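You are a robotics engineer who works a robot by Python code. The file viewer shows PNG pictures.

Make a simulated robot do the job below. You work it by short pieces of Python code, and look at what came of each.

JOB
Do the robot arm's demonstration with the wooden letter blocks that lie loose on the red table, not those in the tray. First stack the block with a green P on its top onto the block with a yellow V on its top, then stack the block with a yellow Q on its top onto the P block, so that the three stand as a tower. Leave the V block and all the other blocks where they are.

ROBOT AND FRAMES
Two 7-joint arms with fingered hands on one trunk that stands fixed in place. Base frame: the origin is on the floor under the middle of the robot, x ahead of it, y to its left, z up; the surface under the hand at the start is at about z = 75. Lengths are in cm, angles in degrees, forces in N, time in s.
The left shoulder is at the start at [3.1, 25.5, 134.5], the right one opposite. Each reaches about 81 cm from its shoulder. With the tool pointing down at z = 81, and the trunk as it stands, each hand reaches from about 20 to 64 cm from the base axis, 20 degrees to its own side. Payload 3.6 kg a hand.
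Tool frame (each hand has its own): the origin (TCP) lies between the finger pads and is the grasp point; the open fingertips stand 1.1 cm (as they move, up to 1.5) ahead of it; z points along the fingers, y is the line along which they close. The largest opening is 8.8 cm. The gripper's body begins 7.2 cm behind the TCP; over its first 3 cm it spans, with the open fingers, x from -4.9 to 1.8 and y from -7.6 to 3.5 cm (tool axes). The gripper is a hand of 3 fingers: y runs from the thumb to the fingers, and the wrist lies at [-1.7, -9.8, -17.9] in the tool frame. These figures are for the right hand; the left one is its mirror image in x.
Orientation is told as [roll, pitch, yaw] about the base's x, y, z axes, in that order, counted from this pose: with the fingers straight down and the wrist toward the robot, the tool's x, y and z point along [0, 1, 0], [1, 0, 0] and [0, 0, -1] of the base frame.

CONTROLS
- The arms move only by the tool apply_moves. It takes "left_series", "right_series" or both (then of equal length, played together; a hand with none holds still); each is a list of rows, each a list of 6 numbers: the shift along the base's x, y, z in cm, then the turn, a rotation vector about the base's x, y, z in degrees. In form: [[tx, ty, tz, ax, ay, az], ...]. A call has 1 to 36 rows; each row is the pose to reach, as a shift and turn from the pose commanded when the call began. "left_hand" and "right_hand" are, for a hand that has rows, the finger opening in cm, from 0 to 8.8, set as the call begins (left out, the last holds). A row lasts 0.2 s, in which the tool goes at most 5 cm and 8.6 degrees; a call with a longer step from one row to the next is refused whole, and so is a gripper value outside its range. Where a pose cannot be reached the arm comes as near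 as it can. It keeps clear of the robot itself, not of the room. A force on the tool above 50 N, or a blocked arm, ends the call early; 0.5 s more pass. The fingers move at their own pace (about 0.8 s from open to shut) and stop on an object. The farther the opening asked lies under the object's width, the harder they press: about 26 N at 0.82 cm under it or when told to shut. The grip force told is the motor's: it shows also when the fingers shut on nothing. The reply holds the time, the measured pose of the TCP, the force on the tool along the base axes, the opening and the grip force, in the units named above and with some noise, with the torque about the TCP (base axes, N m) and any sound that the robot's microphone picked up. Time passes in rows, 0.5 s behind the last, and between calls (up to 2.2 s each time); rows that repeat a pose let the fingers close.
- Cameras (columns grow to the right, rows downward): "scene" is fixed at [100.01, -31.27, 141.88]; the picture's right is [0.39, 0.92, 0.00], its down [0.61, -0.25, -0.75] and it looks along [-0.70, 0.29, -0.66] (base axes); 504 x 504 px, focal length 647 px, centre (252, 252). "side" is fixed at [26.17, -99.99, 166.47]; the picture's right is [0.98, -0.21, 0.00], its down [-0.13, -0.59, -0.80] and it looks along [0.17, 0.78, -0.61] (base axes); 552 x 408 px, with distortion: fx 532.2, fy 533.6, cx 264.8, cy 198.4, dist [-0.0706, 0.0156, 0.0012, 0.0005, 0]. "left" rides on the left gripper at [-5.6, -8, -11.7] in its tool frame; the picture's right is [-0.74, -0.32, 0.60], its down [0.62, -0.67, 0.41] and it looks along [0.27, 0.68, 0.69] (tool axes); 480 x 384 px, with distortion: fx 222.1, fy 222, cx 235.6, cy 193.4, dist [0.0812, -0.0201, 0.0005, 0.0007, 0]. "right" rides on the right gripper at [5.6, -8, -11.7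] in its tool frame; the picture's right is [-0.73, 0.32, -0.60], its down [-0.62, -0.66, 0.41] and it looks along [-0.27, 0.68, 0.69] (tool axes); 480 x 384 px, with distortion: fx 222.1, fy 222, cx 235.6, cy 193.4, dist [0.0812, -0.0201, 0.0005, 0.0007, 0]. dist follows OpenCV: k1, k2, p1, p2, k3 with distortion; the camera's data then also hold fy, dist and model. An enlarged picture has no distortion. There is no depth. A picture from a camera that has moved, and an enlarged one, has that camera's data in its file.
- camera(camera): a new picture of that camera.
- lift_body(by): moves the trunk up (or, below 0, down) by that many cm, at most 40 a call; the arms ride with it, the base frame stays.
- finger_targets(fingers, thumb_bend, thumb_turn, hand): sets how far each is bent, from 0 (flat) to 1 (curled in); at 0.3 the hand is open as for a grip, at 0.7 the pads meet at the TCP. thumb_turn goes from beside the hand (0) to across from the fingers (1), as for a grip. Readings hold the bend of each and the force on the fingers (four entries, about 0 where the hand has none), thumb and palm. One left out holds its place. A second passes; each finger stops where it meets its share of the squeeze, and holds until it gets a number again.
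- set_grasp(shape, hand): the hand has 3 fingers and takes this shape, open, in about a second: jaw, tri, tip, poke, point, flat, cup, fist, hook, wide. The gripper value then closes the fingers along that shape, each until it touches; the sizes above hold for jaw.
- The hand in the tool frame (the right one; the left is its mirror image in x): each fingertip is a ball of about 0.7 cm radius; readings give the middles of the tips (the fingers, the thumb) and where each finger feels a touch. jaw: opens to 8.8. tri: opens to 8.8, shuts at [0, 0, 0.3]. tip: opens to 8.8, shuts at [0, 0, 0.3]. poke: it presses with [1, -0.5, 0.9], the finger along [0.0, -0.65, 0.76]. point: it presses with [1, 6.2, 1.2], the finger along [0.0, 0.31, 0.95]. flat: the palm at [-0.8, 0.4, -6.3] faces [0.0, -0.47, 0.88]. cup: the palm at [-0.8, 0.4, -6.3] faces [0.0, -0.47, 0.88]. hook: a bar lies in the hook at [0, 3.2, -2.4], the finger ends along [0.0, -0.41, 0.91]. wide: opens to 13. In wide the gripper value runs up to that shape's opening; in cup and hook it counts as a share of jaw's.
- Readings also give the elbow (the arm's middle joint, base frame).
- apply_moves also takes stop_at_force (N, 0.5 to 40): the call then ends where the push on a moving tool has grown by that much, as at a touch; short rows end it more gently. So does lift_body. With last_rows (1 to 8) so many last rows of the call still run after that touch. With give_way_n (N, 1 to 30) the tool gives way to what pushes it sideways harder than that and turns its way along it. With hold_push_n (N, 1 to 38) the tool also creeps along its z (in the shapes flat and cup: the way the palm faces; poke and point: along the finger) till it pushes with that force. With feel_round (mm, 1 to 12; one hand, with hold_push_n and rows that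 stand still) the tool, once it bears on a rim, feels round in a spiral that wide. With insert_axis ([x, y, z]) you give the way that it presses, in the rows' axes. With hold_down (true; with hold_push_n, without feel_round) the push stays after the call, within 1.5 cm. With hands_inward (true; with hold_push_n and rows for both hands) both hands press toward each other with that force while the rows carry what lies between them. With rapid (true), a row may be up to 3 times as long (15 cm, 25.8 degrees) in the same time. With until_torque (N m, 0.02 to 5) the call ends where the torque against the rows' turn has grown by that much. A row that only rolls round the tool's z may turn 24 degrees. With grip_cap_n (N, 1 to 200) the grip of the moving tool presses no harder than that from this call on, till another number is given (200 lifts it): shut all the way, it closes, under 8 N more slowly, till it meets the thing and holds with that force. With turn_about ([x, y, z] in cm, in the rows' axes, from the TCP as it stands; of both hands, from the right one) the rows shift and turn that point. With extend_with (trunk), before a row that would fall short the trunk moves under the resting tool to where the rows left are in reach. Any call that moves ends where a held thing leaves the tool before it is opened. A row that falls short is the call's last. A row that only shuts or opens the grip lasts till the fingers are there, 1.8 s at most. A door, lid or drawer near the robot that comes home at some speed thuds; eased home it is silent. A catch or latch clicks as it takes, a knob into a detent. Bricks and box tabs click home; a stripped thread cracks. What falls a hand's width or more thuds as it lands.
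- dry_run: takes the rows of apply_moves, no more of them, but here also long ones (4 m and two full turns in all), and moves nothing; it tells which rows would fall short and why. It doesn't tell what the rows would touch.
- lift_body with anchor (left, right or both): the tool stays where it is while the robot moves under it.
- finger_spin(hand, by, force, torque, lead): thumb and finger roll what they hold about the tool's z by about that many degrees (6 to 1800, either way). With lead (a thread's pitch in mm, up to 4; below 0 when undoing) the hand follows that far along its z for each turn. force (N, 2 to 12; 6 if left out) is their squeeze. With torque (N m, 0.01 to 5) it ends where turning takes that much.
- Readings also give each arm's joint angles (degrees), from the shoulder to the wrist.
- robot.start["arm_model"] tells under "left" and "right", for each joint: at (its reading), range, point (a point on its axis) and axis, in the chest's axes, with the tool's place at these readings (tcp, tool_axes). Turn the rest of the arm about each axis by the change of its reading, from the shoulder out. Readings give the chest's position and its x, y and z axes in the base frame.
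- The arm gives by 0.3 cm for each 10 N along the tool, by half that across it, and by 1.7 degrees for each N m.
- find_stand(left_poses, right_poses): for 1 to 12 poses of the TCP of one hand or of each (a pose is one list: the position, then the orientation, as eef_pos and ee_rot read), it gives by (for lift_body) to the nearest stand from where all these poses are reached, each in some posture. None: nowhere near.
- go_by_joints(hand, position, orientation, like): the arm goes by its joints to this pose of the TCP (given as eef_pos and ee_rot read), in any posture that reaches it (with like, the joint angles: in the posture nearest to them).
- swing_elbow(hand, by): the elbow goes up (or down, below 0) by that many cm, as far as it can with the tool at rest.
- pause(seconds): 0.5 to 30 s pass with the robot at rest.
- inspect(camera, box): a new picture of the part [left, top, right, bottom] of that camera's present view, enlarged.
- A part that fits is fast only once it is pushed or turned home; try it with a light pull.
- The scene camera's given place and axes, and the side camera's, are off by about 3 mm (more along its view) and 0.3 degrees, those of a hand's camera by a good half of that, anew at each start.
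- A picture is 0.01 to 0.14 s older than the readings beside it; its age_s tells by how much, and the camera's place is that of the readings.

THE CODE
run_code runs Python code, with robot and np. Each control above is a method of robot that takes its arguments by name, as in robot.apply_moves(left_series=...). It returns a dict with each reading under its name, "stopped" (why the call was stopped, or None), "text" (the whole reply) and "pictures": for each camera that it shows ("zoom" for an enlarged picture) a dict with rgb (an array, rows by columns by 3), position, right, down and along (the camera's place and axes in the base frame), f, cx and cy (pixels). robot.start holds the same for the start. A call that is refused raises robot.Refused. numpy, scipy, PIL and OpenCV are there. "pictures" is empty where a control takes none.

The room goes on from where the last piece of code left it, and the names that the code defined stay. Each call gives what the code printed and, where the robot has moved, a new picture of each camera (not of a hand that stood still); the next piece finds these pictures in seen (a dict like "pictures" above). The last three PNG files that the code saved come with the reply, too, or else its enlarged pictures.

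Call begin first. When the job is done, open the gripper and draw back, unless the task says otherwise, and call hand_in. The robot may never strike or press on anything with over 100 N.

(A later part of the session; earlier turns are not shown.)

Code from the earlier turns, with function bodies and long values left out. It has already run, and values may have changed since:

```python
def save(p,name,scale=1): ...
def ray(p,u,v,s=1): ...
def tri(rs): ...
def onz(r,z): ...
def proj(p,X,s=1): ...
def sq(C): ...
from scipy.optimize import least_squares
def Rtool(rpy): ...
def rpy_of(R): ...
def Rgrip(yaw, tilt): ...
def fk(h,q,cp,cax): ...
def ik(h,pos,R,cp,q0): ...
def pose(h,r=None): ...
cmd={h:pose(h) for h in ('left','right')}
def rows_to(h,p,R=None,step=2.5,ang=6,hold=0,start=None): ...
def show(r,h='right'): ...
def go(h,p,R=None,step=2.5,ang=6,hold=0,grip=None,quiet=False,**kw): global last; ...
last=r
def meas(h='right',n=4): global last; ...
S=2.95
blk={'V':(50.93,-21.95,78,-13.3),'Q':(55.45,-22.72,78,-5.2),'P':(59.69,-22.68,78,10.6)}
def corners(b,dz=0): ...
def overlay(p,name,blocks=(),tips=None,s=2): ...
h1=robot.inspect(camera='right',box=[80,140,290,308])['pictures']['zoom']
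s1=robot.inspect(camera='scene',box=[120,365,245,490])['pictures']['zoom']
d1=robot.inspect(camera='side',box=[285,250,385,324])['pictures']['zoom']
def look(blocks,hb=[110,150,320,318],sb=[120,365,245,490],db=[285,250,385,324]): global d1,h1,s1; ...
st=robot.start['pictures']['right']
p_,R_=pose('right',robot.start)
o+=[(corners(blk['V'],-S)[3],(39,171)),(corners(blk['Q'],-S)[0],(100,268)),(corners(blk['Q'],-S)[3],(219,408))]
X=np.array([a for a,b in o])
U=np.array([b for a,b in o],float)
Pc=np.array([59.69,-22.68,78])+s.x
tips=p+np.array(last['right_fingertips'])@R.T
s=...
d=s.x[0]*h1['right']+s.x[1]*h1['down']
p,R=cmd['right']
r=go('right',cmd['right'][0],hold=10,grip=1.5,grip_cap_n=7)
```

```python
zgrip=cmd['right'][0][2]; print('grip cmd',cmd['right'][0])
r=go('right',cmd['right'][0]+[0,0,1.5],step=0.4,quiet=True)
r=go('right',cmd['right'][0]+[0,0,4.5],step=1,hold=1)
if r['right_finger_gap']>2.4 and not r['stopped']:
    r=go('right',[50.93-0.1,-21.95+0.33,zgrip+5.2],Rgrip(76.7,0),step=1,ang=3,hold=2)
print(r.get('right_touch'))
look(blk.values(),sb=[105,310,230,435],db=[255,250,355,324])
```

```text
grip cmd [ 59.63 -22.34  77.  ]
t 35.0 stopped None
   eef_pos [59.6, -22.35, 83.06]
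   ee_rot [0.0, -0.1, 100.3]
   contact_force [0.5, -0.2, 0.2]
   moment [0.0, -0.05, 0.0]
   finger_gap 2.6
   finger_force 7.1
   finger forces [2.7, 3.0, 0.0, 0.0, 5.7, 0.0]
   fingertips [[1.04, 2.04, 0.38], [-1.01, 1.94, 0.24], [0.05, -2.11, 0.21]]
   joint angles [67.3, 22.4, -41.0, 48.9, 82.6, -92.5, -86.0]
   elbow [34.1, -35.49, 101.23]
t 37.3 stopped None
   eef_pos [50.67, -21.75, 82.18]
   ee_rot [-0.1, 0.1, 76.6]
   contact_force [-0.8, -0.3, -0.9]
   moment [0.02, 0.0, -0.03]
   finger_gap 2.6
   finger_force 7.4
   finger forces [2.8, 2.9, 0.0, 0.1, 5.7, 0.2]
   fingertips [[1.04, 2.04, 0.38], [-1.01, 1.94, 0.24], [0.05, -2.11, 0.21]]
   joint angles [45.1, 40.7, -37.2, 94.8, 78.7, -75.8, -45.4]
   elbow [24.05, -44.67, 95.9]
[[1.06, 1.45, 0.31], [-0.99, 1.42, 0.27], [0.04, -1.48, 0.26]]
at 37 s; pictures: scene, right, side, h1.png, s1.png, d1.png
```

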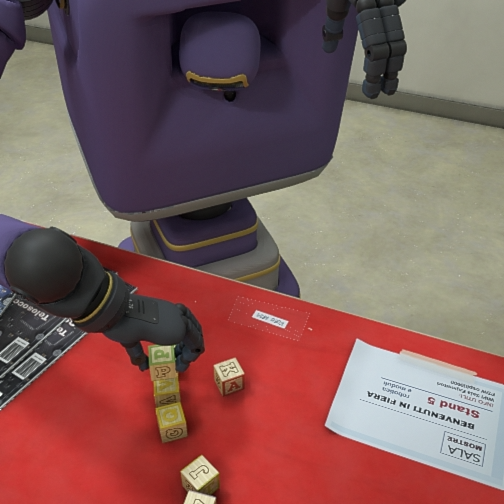

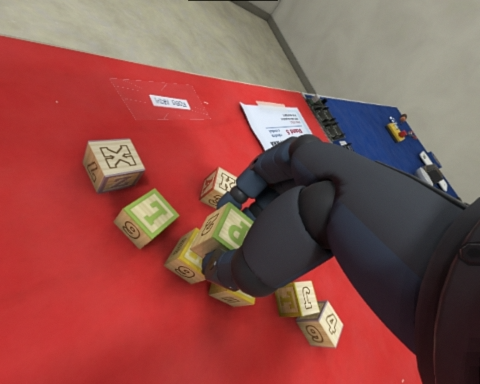

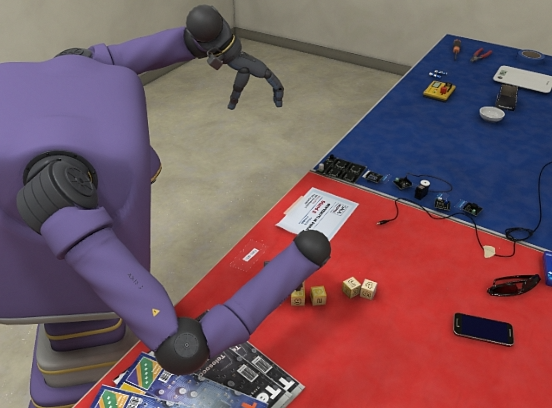

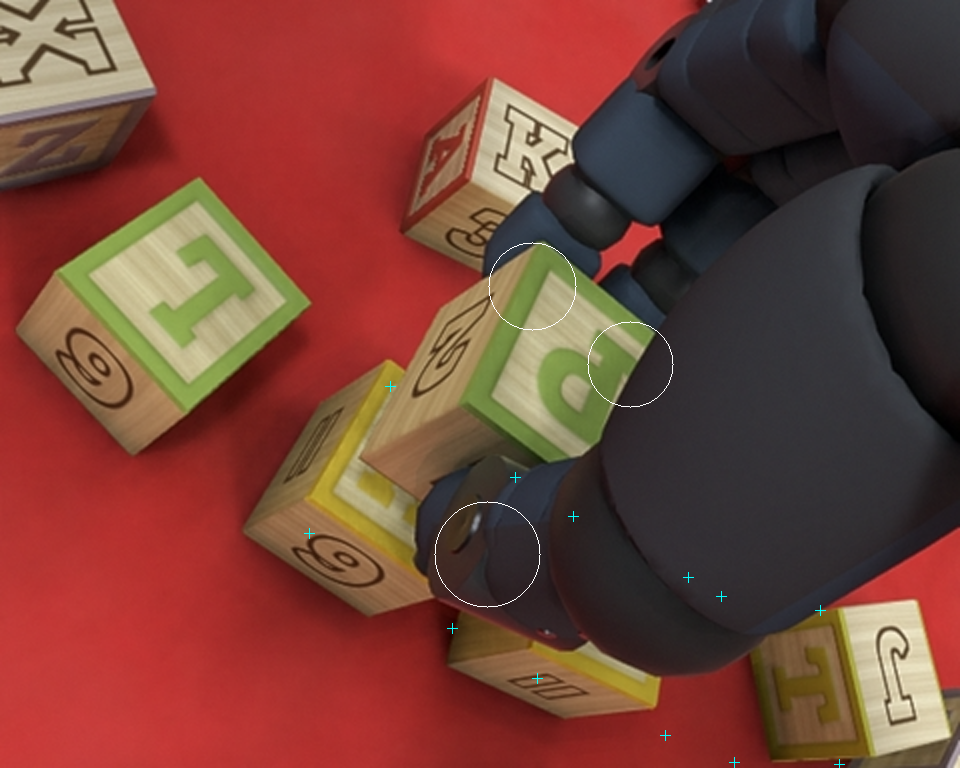

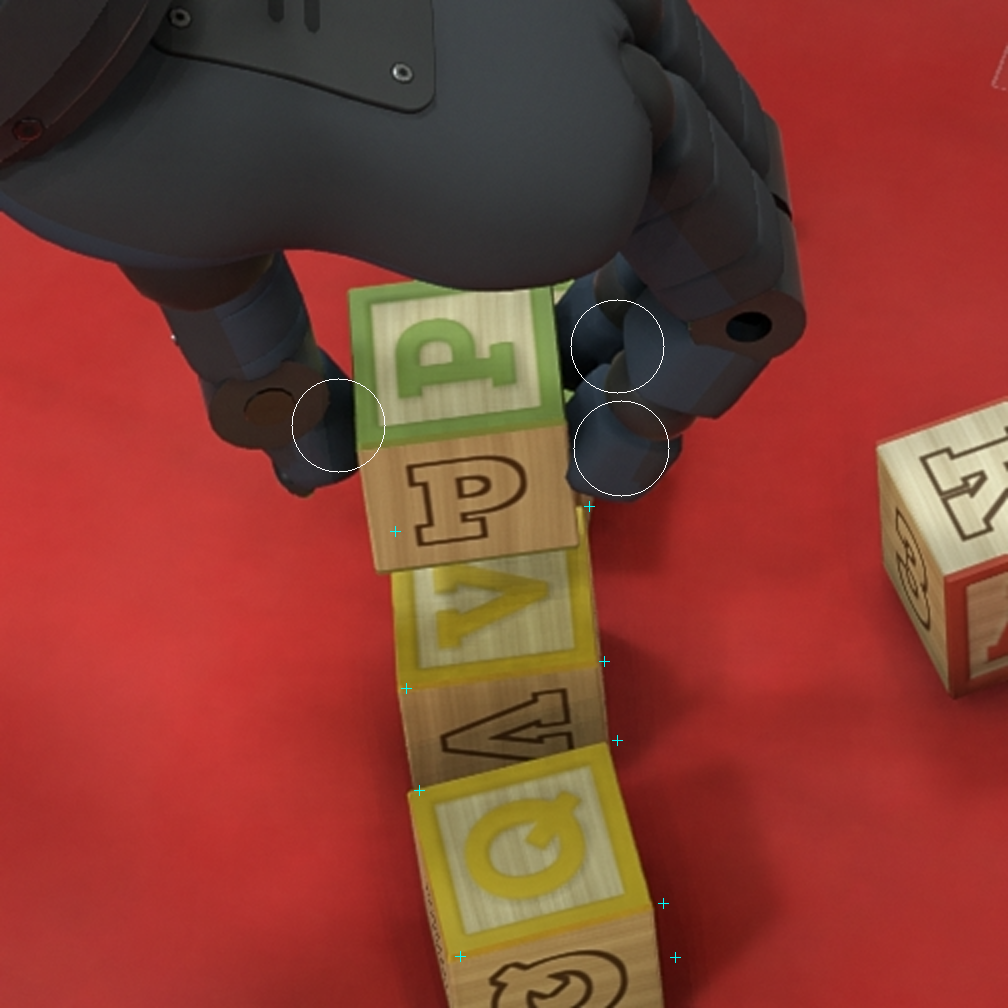

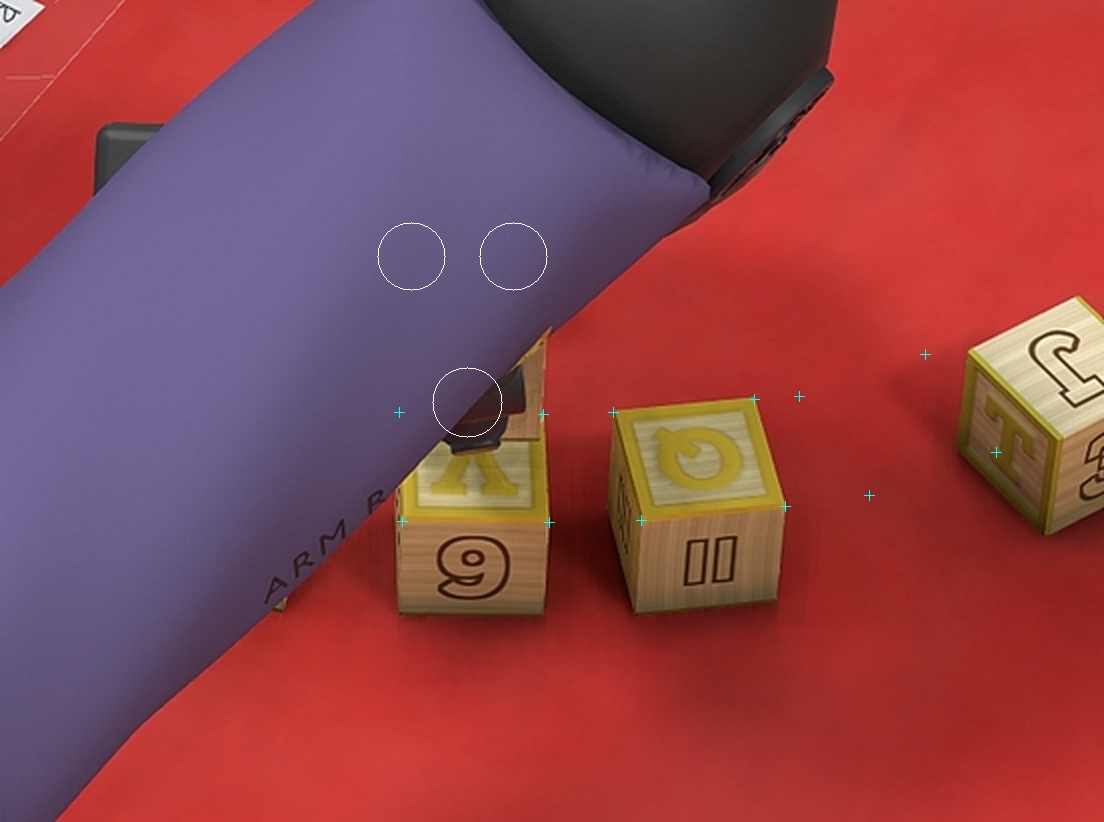

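```python
def pts(b,idx): 
    C=np.r_[corners(b),corners(b,-S)]; return C[idx]
def camfix(cam,X,U):
    # small image-plane shift that maps the reference block onto its picture
    return (np.array(U,float)-proj(cam,X,2)).mean(0)
def fitblock(init,views):
    def f(b): return np.concatenate([(proj(c,pts(b,list(o)),2)+sh-np.array(list(o.values()),float)).ravel() for c,sh,o in views])
    s=least_squares(f,np.array(init,float)); return s.x,s.fun
V=blk['V']
sh_s=camfix(s1,pts(V,[3,2]),[(400,689),(599,662)])
sh_d=camfix(d1,pts(V,[3,4,7]),[(549,521),(399,613),(545,614)])
sh_h=camfix(h1,pts(V,[0,1,4,7]),[(308,499),(388,360),(244,529),(371,616)])
print(sh_s,sh_d,sh_h)
vs=(s1,sh_s,{0:(349,291),3:(357,449),2:(563,424),7:(376,574),6:(578,545)})
vd=(d1,sh_d,{7:(540,440)})
vh=(h1,sh_h,{0:(466,403),1:(541,241),4:(360,457)})
for views in ([vs,vd],[vs,vh],[vs,vd,vh]):
    b,e=fitblock([50.9,-22,83.2,-13],views);print(b,b-np.array(V),np.abs(e).max())
```

```text
[-5.48  0.71] [ 0.93 -4.86] [  0.77 -31.63]
[ 50.61 -21.96  83.27 -13.55] [-0.32 -0.01  5.27 -0.25] 4.787395191073415
[ 50.57 -21.94  83.21 -13.96] [-0.36  0.01  5.21 -0.66] 5.939733819517187
[ 50.58 -21.94  83.22 -13.84] [-0.35  0.01  5.22 -0.54] 6.372536860235414
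at 37 s; pictures: none, as the robot has not moved
```

```python
r=go('right',cmd['right'][0]+[0.32,-0.02,-1.65],Rgrip(77.0,0),step=0.5,hold=2)
look([V],sb=[105,310,230,435],db=[255,250,355,324])
```

```text
t 38.6 stopped None
   eef_pos [51.15, -21.7, 80.53]
   ee_rot [0.0, 0.1, 76.6]
   contact_force [-0.1, -0.2, -0.8]
   moment [-0.02, 0.01, 0.0]
   finger_gap 2.6
   finger_force 7.2
   finger forces [2.8, 2.9, 0.0, 0.0, 5.7, 0.0]
   fingertips [[1.04, 2.04, 0.38], [-1.01, 1.94, 0.24], [0.05, -2.11, 0.21]]
   joint angles [44.6, 39.6, -37.8, 92.1, 78.2, -74.6, -47.8]
   elbow [24.19, -44.01, 95.07]
at 39 s; pictures: scene, right, side, h1.png, s1.png, d1.png
```

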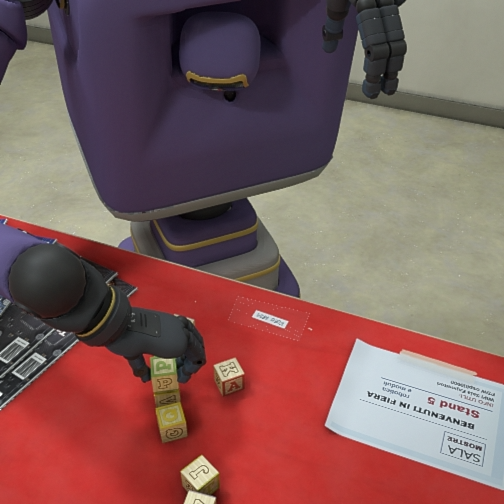

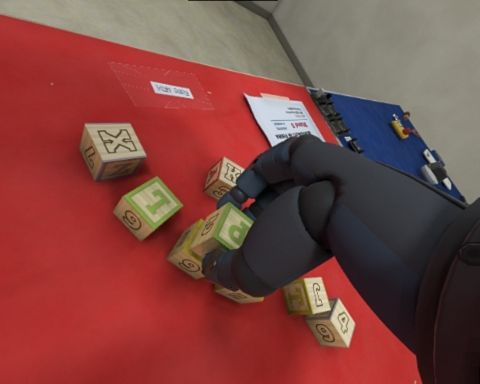

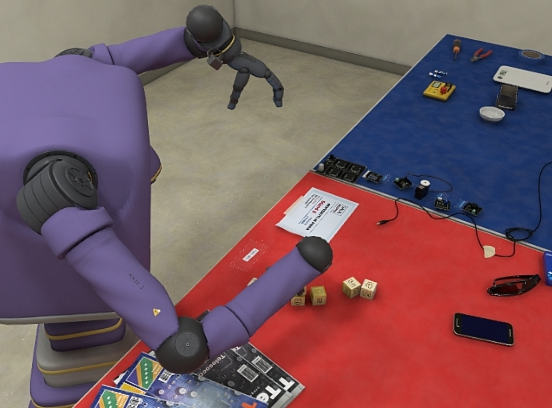

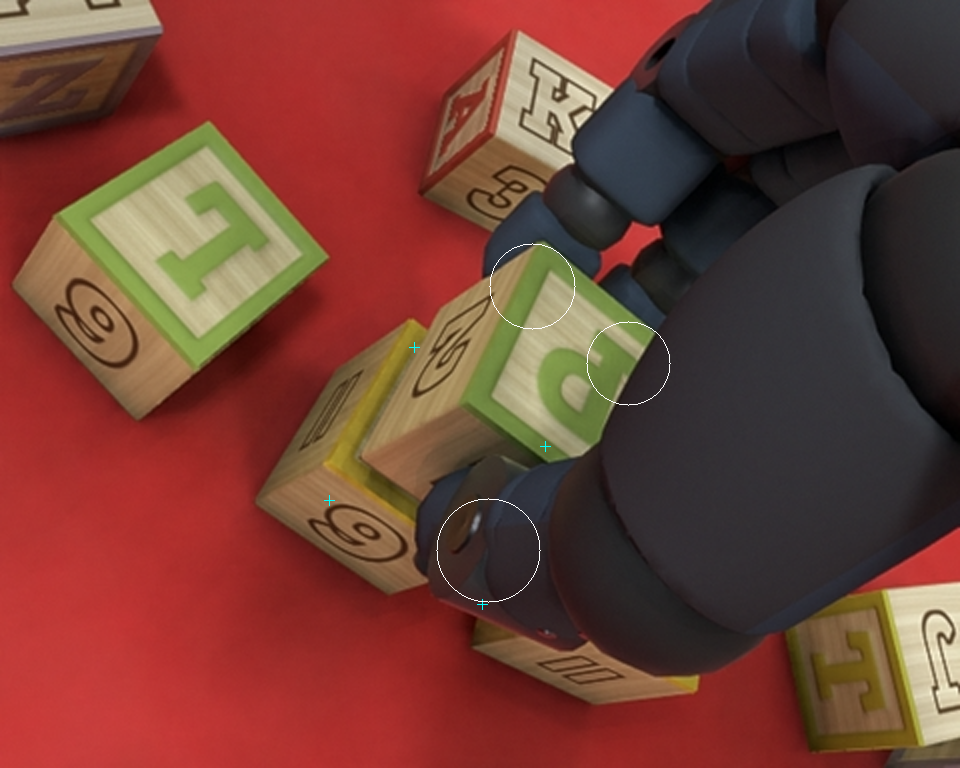

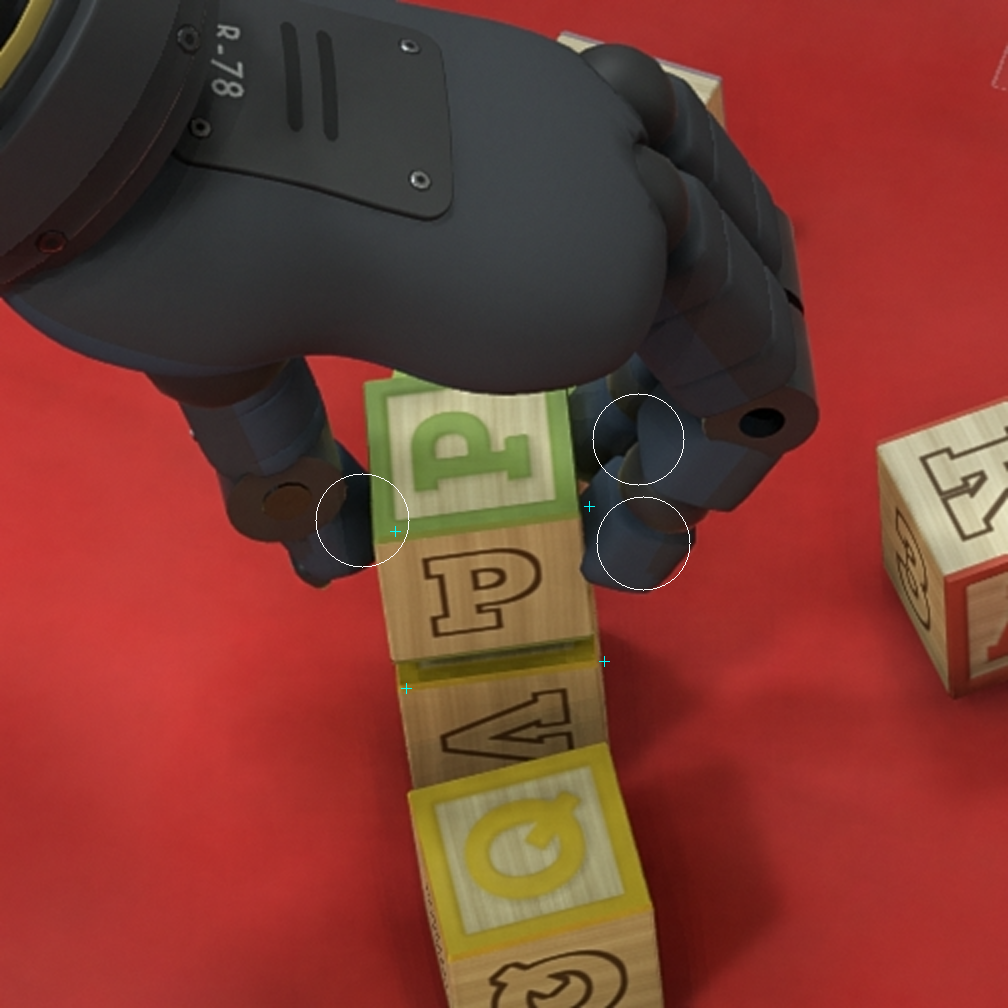

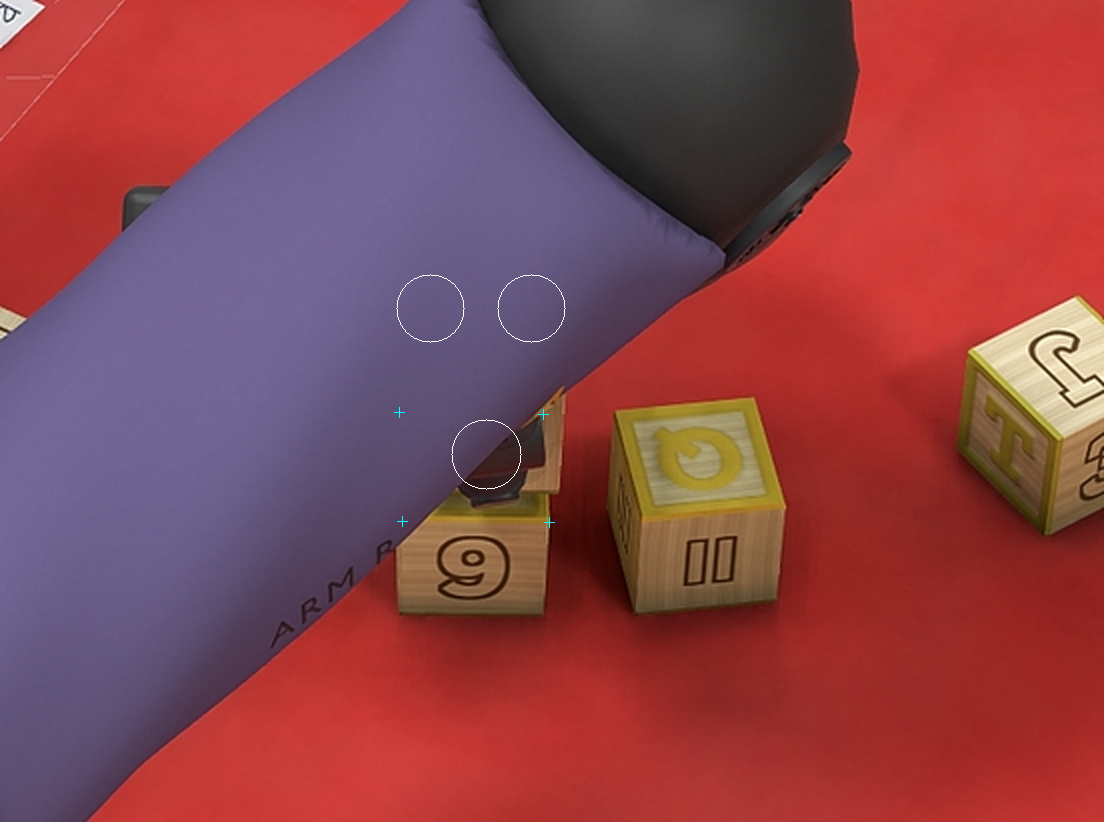

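```python
r=go('right',cmd['right'][0]+[-0.12,0.02,-0.3],step=0.3,hold=1,quiet=True)
r=go('right',cmd['right'][0]+[0,0,-0.9],step=0.06,stop_at_force=2)
print(r['text'].split('\n')[0:2])
r=robot.pause(seconds=0.6);last=r;print(r['right_mean force'] if 'right_mean force' in r else r['right_contact_force'])
look([V],sb=[105,310,230,435],db=[255,250,355,324])
```

```text
t 42.2 stopped stopped in row 12 (right hand): the force on the tool changed by as much as was asked; the commanded pose now lies on the row's line, as far along as the tool got
   eef_pos [50.97, -21.75, 79.87]
   ee_rot [0.0, 0.1, 76.6]
   contact_force [0.3, -0.2, 2.2]
   moment [-0.04, -0.02, -0.01]
   finger_gap 2.61
   finger_force 6.5
   finger forces [2.8, 3.1, 0.0, 0.0, 6.0, 0.0]
   fingertips [[1.04, 2.04, 0.38], [-1.01, 1.94, 0.24], [0.05, -2.11, 0.21]]
   joint angles [43.9, 39.4, -37.9, 91.5, 77.9, -73.8, -48.5]
   elbow [23.8, -43.74, 94.98]
['t: 42.2', 'left_eef_pos: [46.69, 2.73, 112.88]']
[0.14, 0.14, 1.91]
at 43 s; pictures: scene, right, side, h1.png, s1.png, d1.png
```

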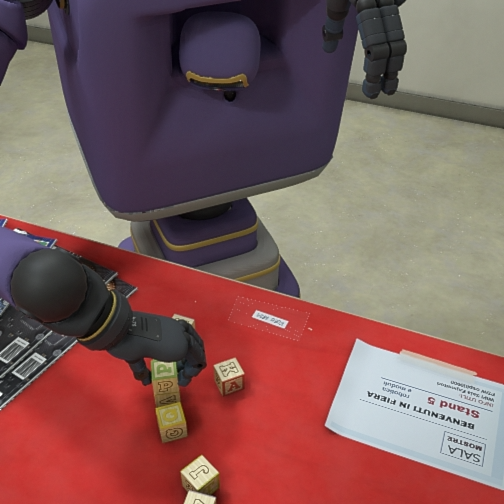

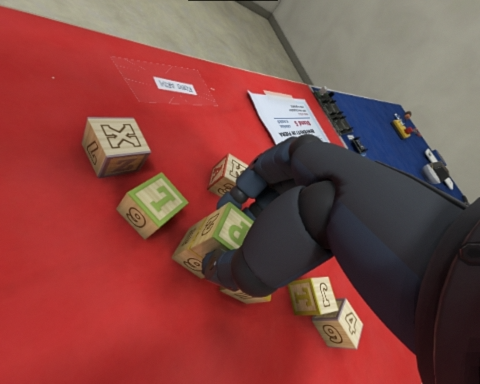

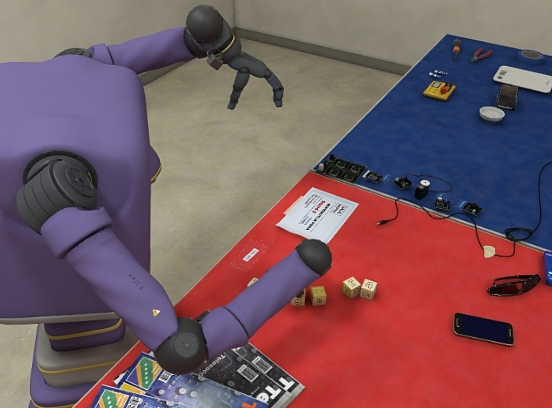

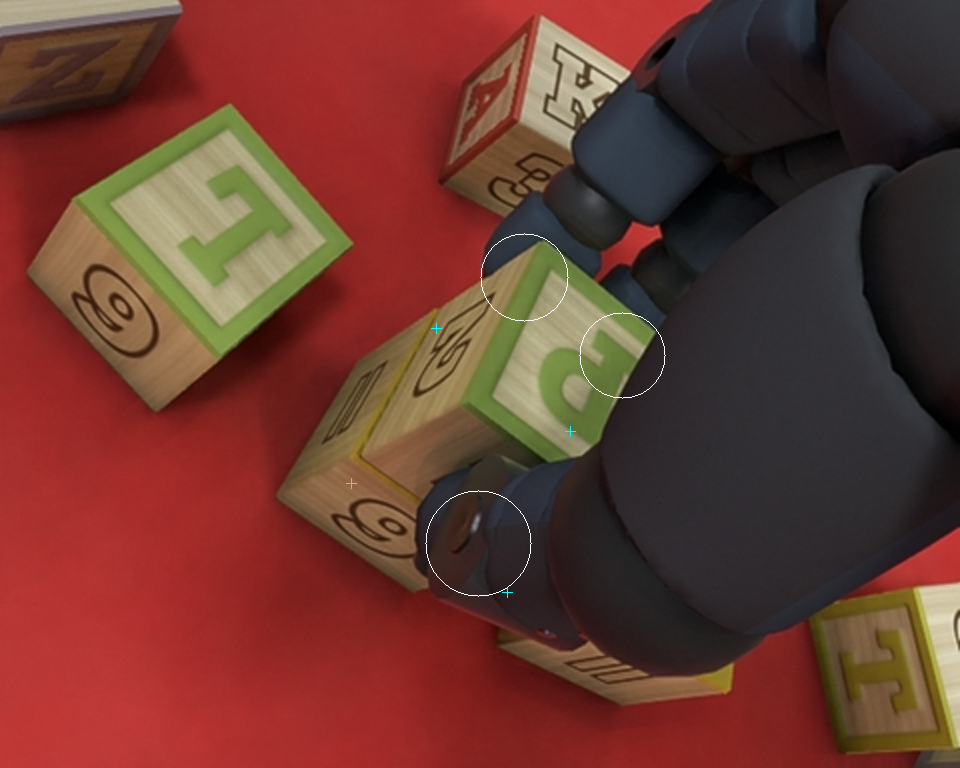

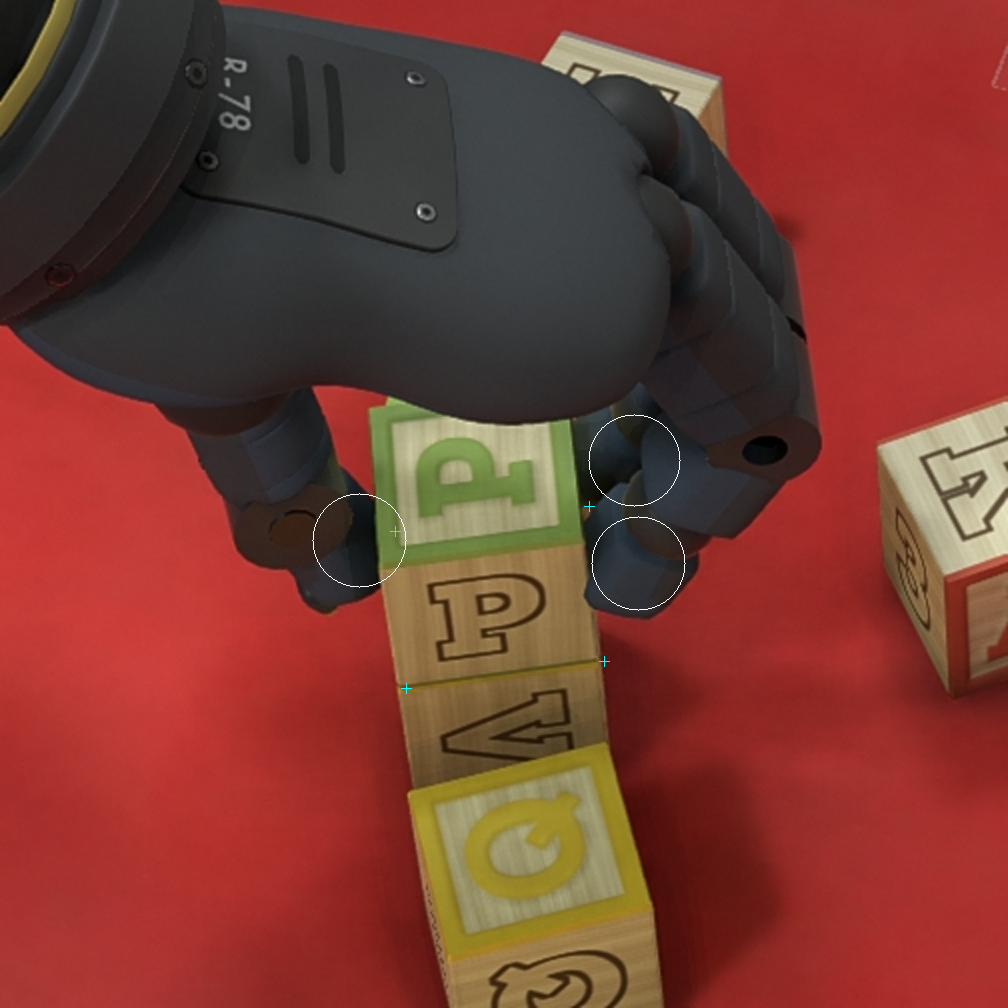

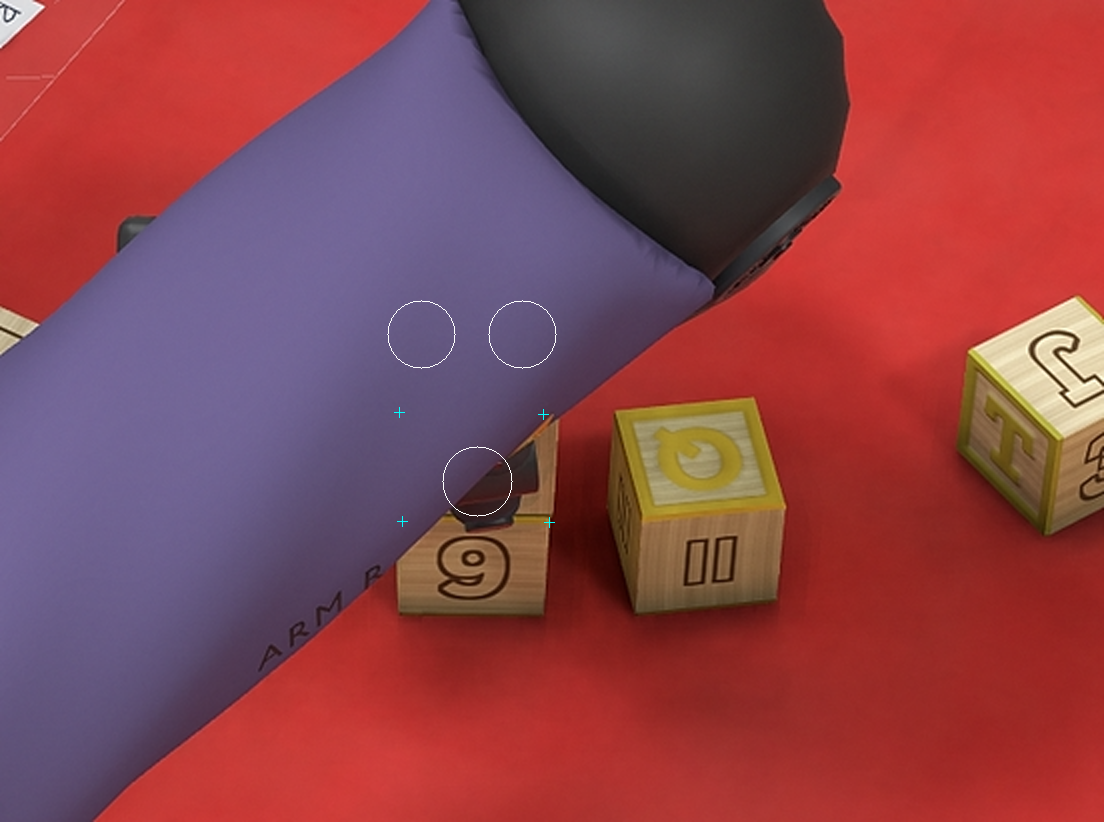

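```python
cmd['right']=(np.array([51.03,-21.62,79.87]),Rgrip(77,0))
r=go('right',cmd['right'][0],hold=3,grip=3.6,quiet=True);print(r['stopped'],r['right_finger_gap'])
r=go('right',cmd['right'][0],hold=3,grip=5.5,quiet=True);print(r['stopped'],r['right_finger_gap'],r['right_finger forces'])
r=go('right',cmd['right'][0]+[0,0,4.5],step=0.8,quiet=True)
r=go('right',[55.5,-22.45,84.4],Rgrip(85.1,0),step=1,ang=3,hold=1,quiet=True)
r=go('right',[55.5,-22.45,82.6],step=0.6,hold=2)
blk['P']=(51.0,-21.92,80.95,-13.3)
look(blk.values(),sb=[105,330,230,455],db=[255,250,355,324])
```

```text
None 3.34
None 5.45 [0.1, 0.0, 0.1, 0.0, 0.0, 0.0]
t 50.6 stopped None
   eef_pos [55.64, -22.36, 82.32]
   ee_rot [0.3, 0.0, 84.9]
   contact_force [-0.1, 0.3, 0.6]
   moment [0.02, 0.05, -0.01]
   finger_gap 5.45
   finger_force 0.1
   finger forces [0.0, 0.1, 0.0, 0.1, 0.0, 0.1]
   fingertips [[0.99, 3.44, 0.3], [-1.04, 3.52, 0.29], [-0.01, -3.53, 0.26]]
   joint angles [54.7, 33.4, -39.0, 75.7, 82.5, -82.3, -61.9]
   elbow [28.34, -41.19, 96.93]
at 51 s; pictures: scene, right, side, h1.png, s1.png, d1.png
```

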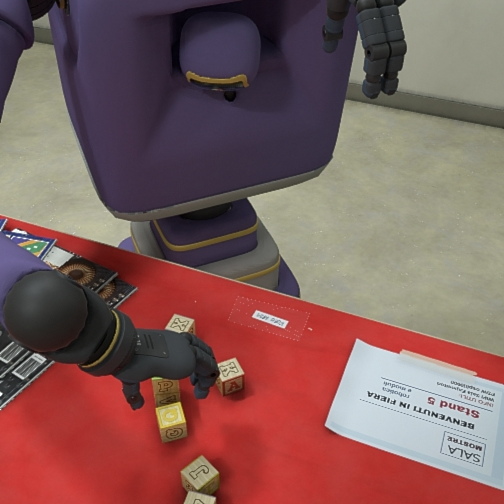

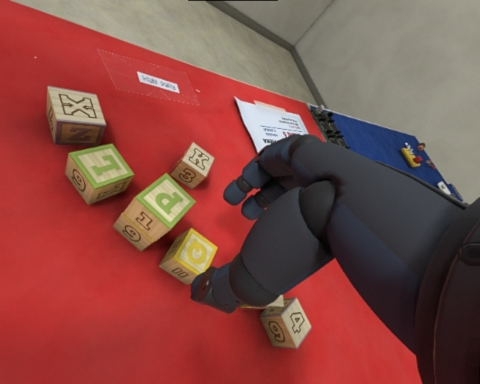

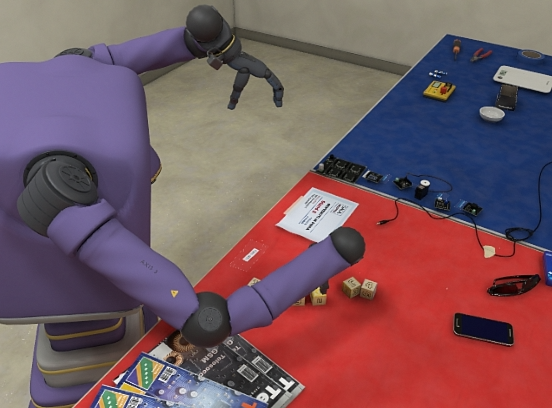

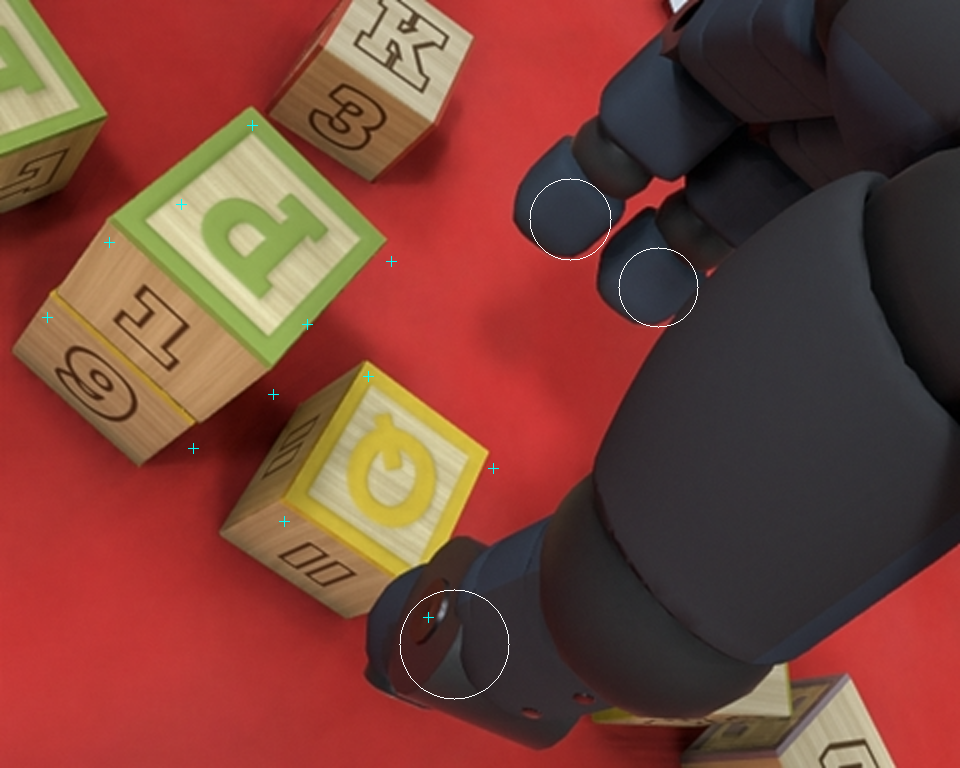

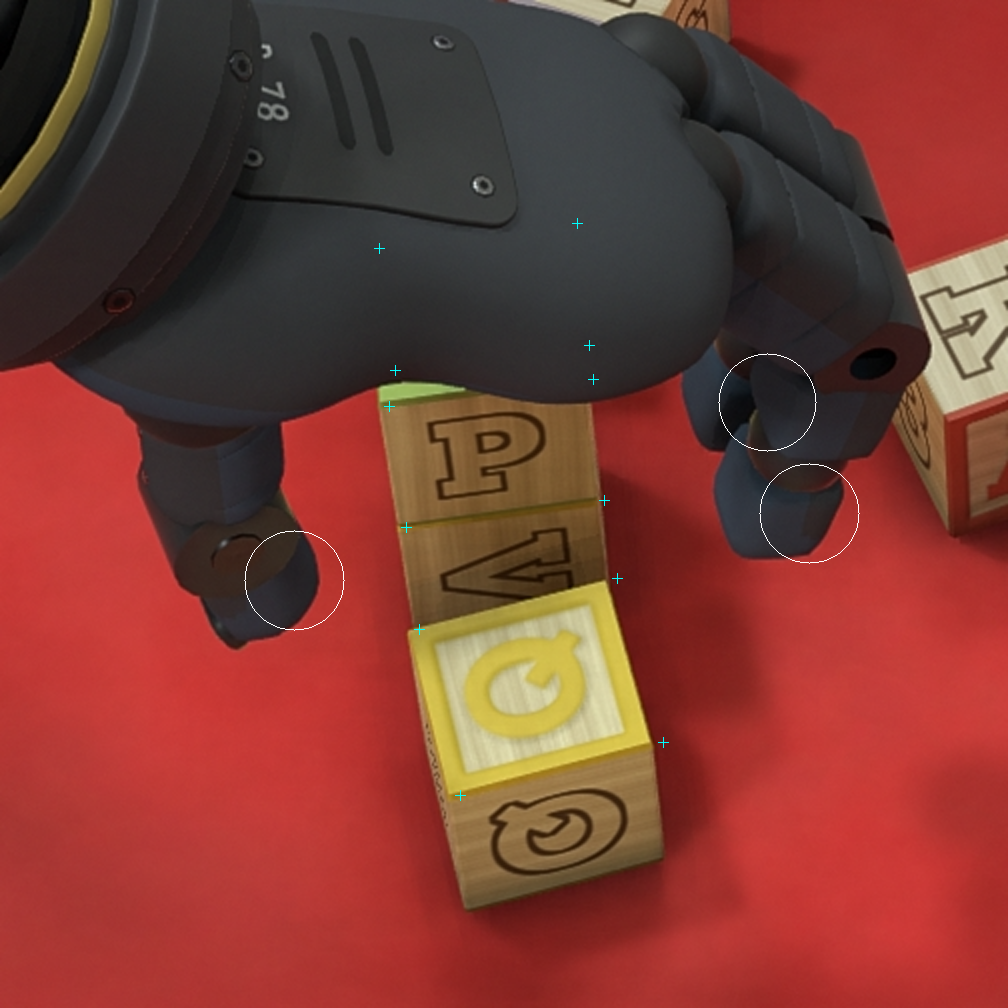

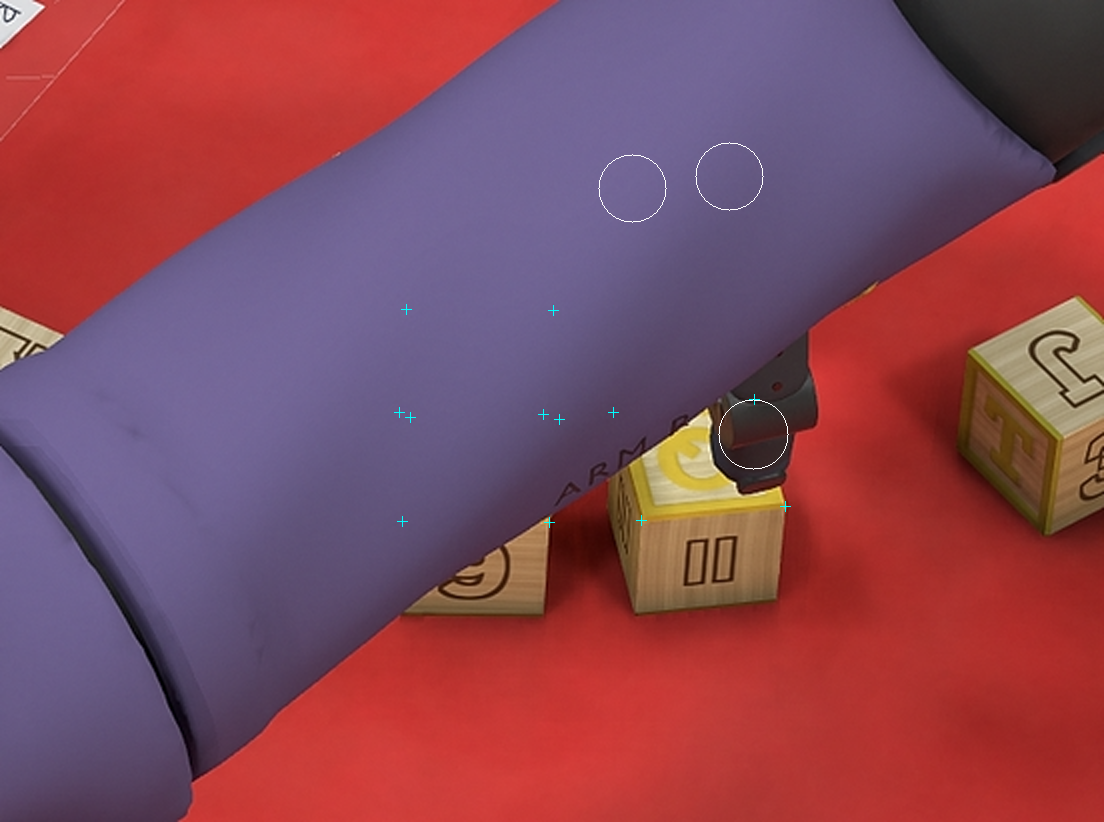

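```python
p,R=pose('right')
tcp=h1['position']-R@np.array([5.6,-8,-11.7])
oq={0:(285,498),1:(365,361),2:(489,453),4:(219,532),7:(346,618)}
s=least_squares(lambda t:(proj(h1,pts((55.45+t[0],-22.72+t[1],78+t[2],-5.2),list(oq)),2)-np.array(list(oq.values()))).ravel(),np.zeros(3))
Qc=np.array([55.45,-22.72,78])+s.x; print(s.x,np.abs(s.fun).max(),'Q top in tool',(Qc-tcp)@R)
oh={0:(466,403),1:(541,241),4:(360,457)}
yaw=rpy_of(R)[2]-90
s2=least_squares(lambda t:(proj(h1,pts((*(tcp+R@t),yaw),list(oh)),2)-np.array(list(oh.values()))).ravel(),np.zeros(3));print('held P top in tool',s2.x,np.abs(s2.fun).max())
```

```text
[-0.05  0.44 -0.34] 2.4069301503163842 Q top in tool [-0.02  0.17  4.74]
held P top in tool [-0.03  0.27 -0.76] 1.4458261676121538
at 51 s; pictures: none, as the robot has not moved
```

```python
r=go('right',cmd['right'][0]+[0,-0.08,-5.5],step=0.4,hold=2,stop_at_force=2.5)
look(blk.values(),sb=[105,340,230,465],db=[255,250,355,324])
```

```text
t 54.0 stopped None
   eef_pos [55.53, -22.55, 77.08]
   ee_rot [0.3, 0.0, 84.9]
   contact_force [-0.7, -0.1, 0.1]
   moment [-0.02, 0.01, 0.01]
   finger_gap 5.45
   finger_force 0.1
   finger forces [0.0, 0.0, 0.0, 0.0, 0.0, 0.0]
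   fingertips [[0.99, 3.44, 0.3], [-1.04, 3.52, 0.29], [-0.01, -3.53, 0.26]]
   joint angles [51.5, 31.0, -39.8, 69.4, 80.9, -77.9, -68.3]
   elbow [28.01, -40.11, 95.52]
at 54 s; pictures: scene, right, side, h1.png, s1.png, d1.png
```

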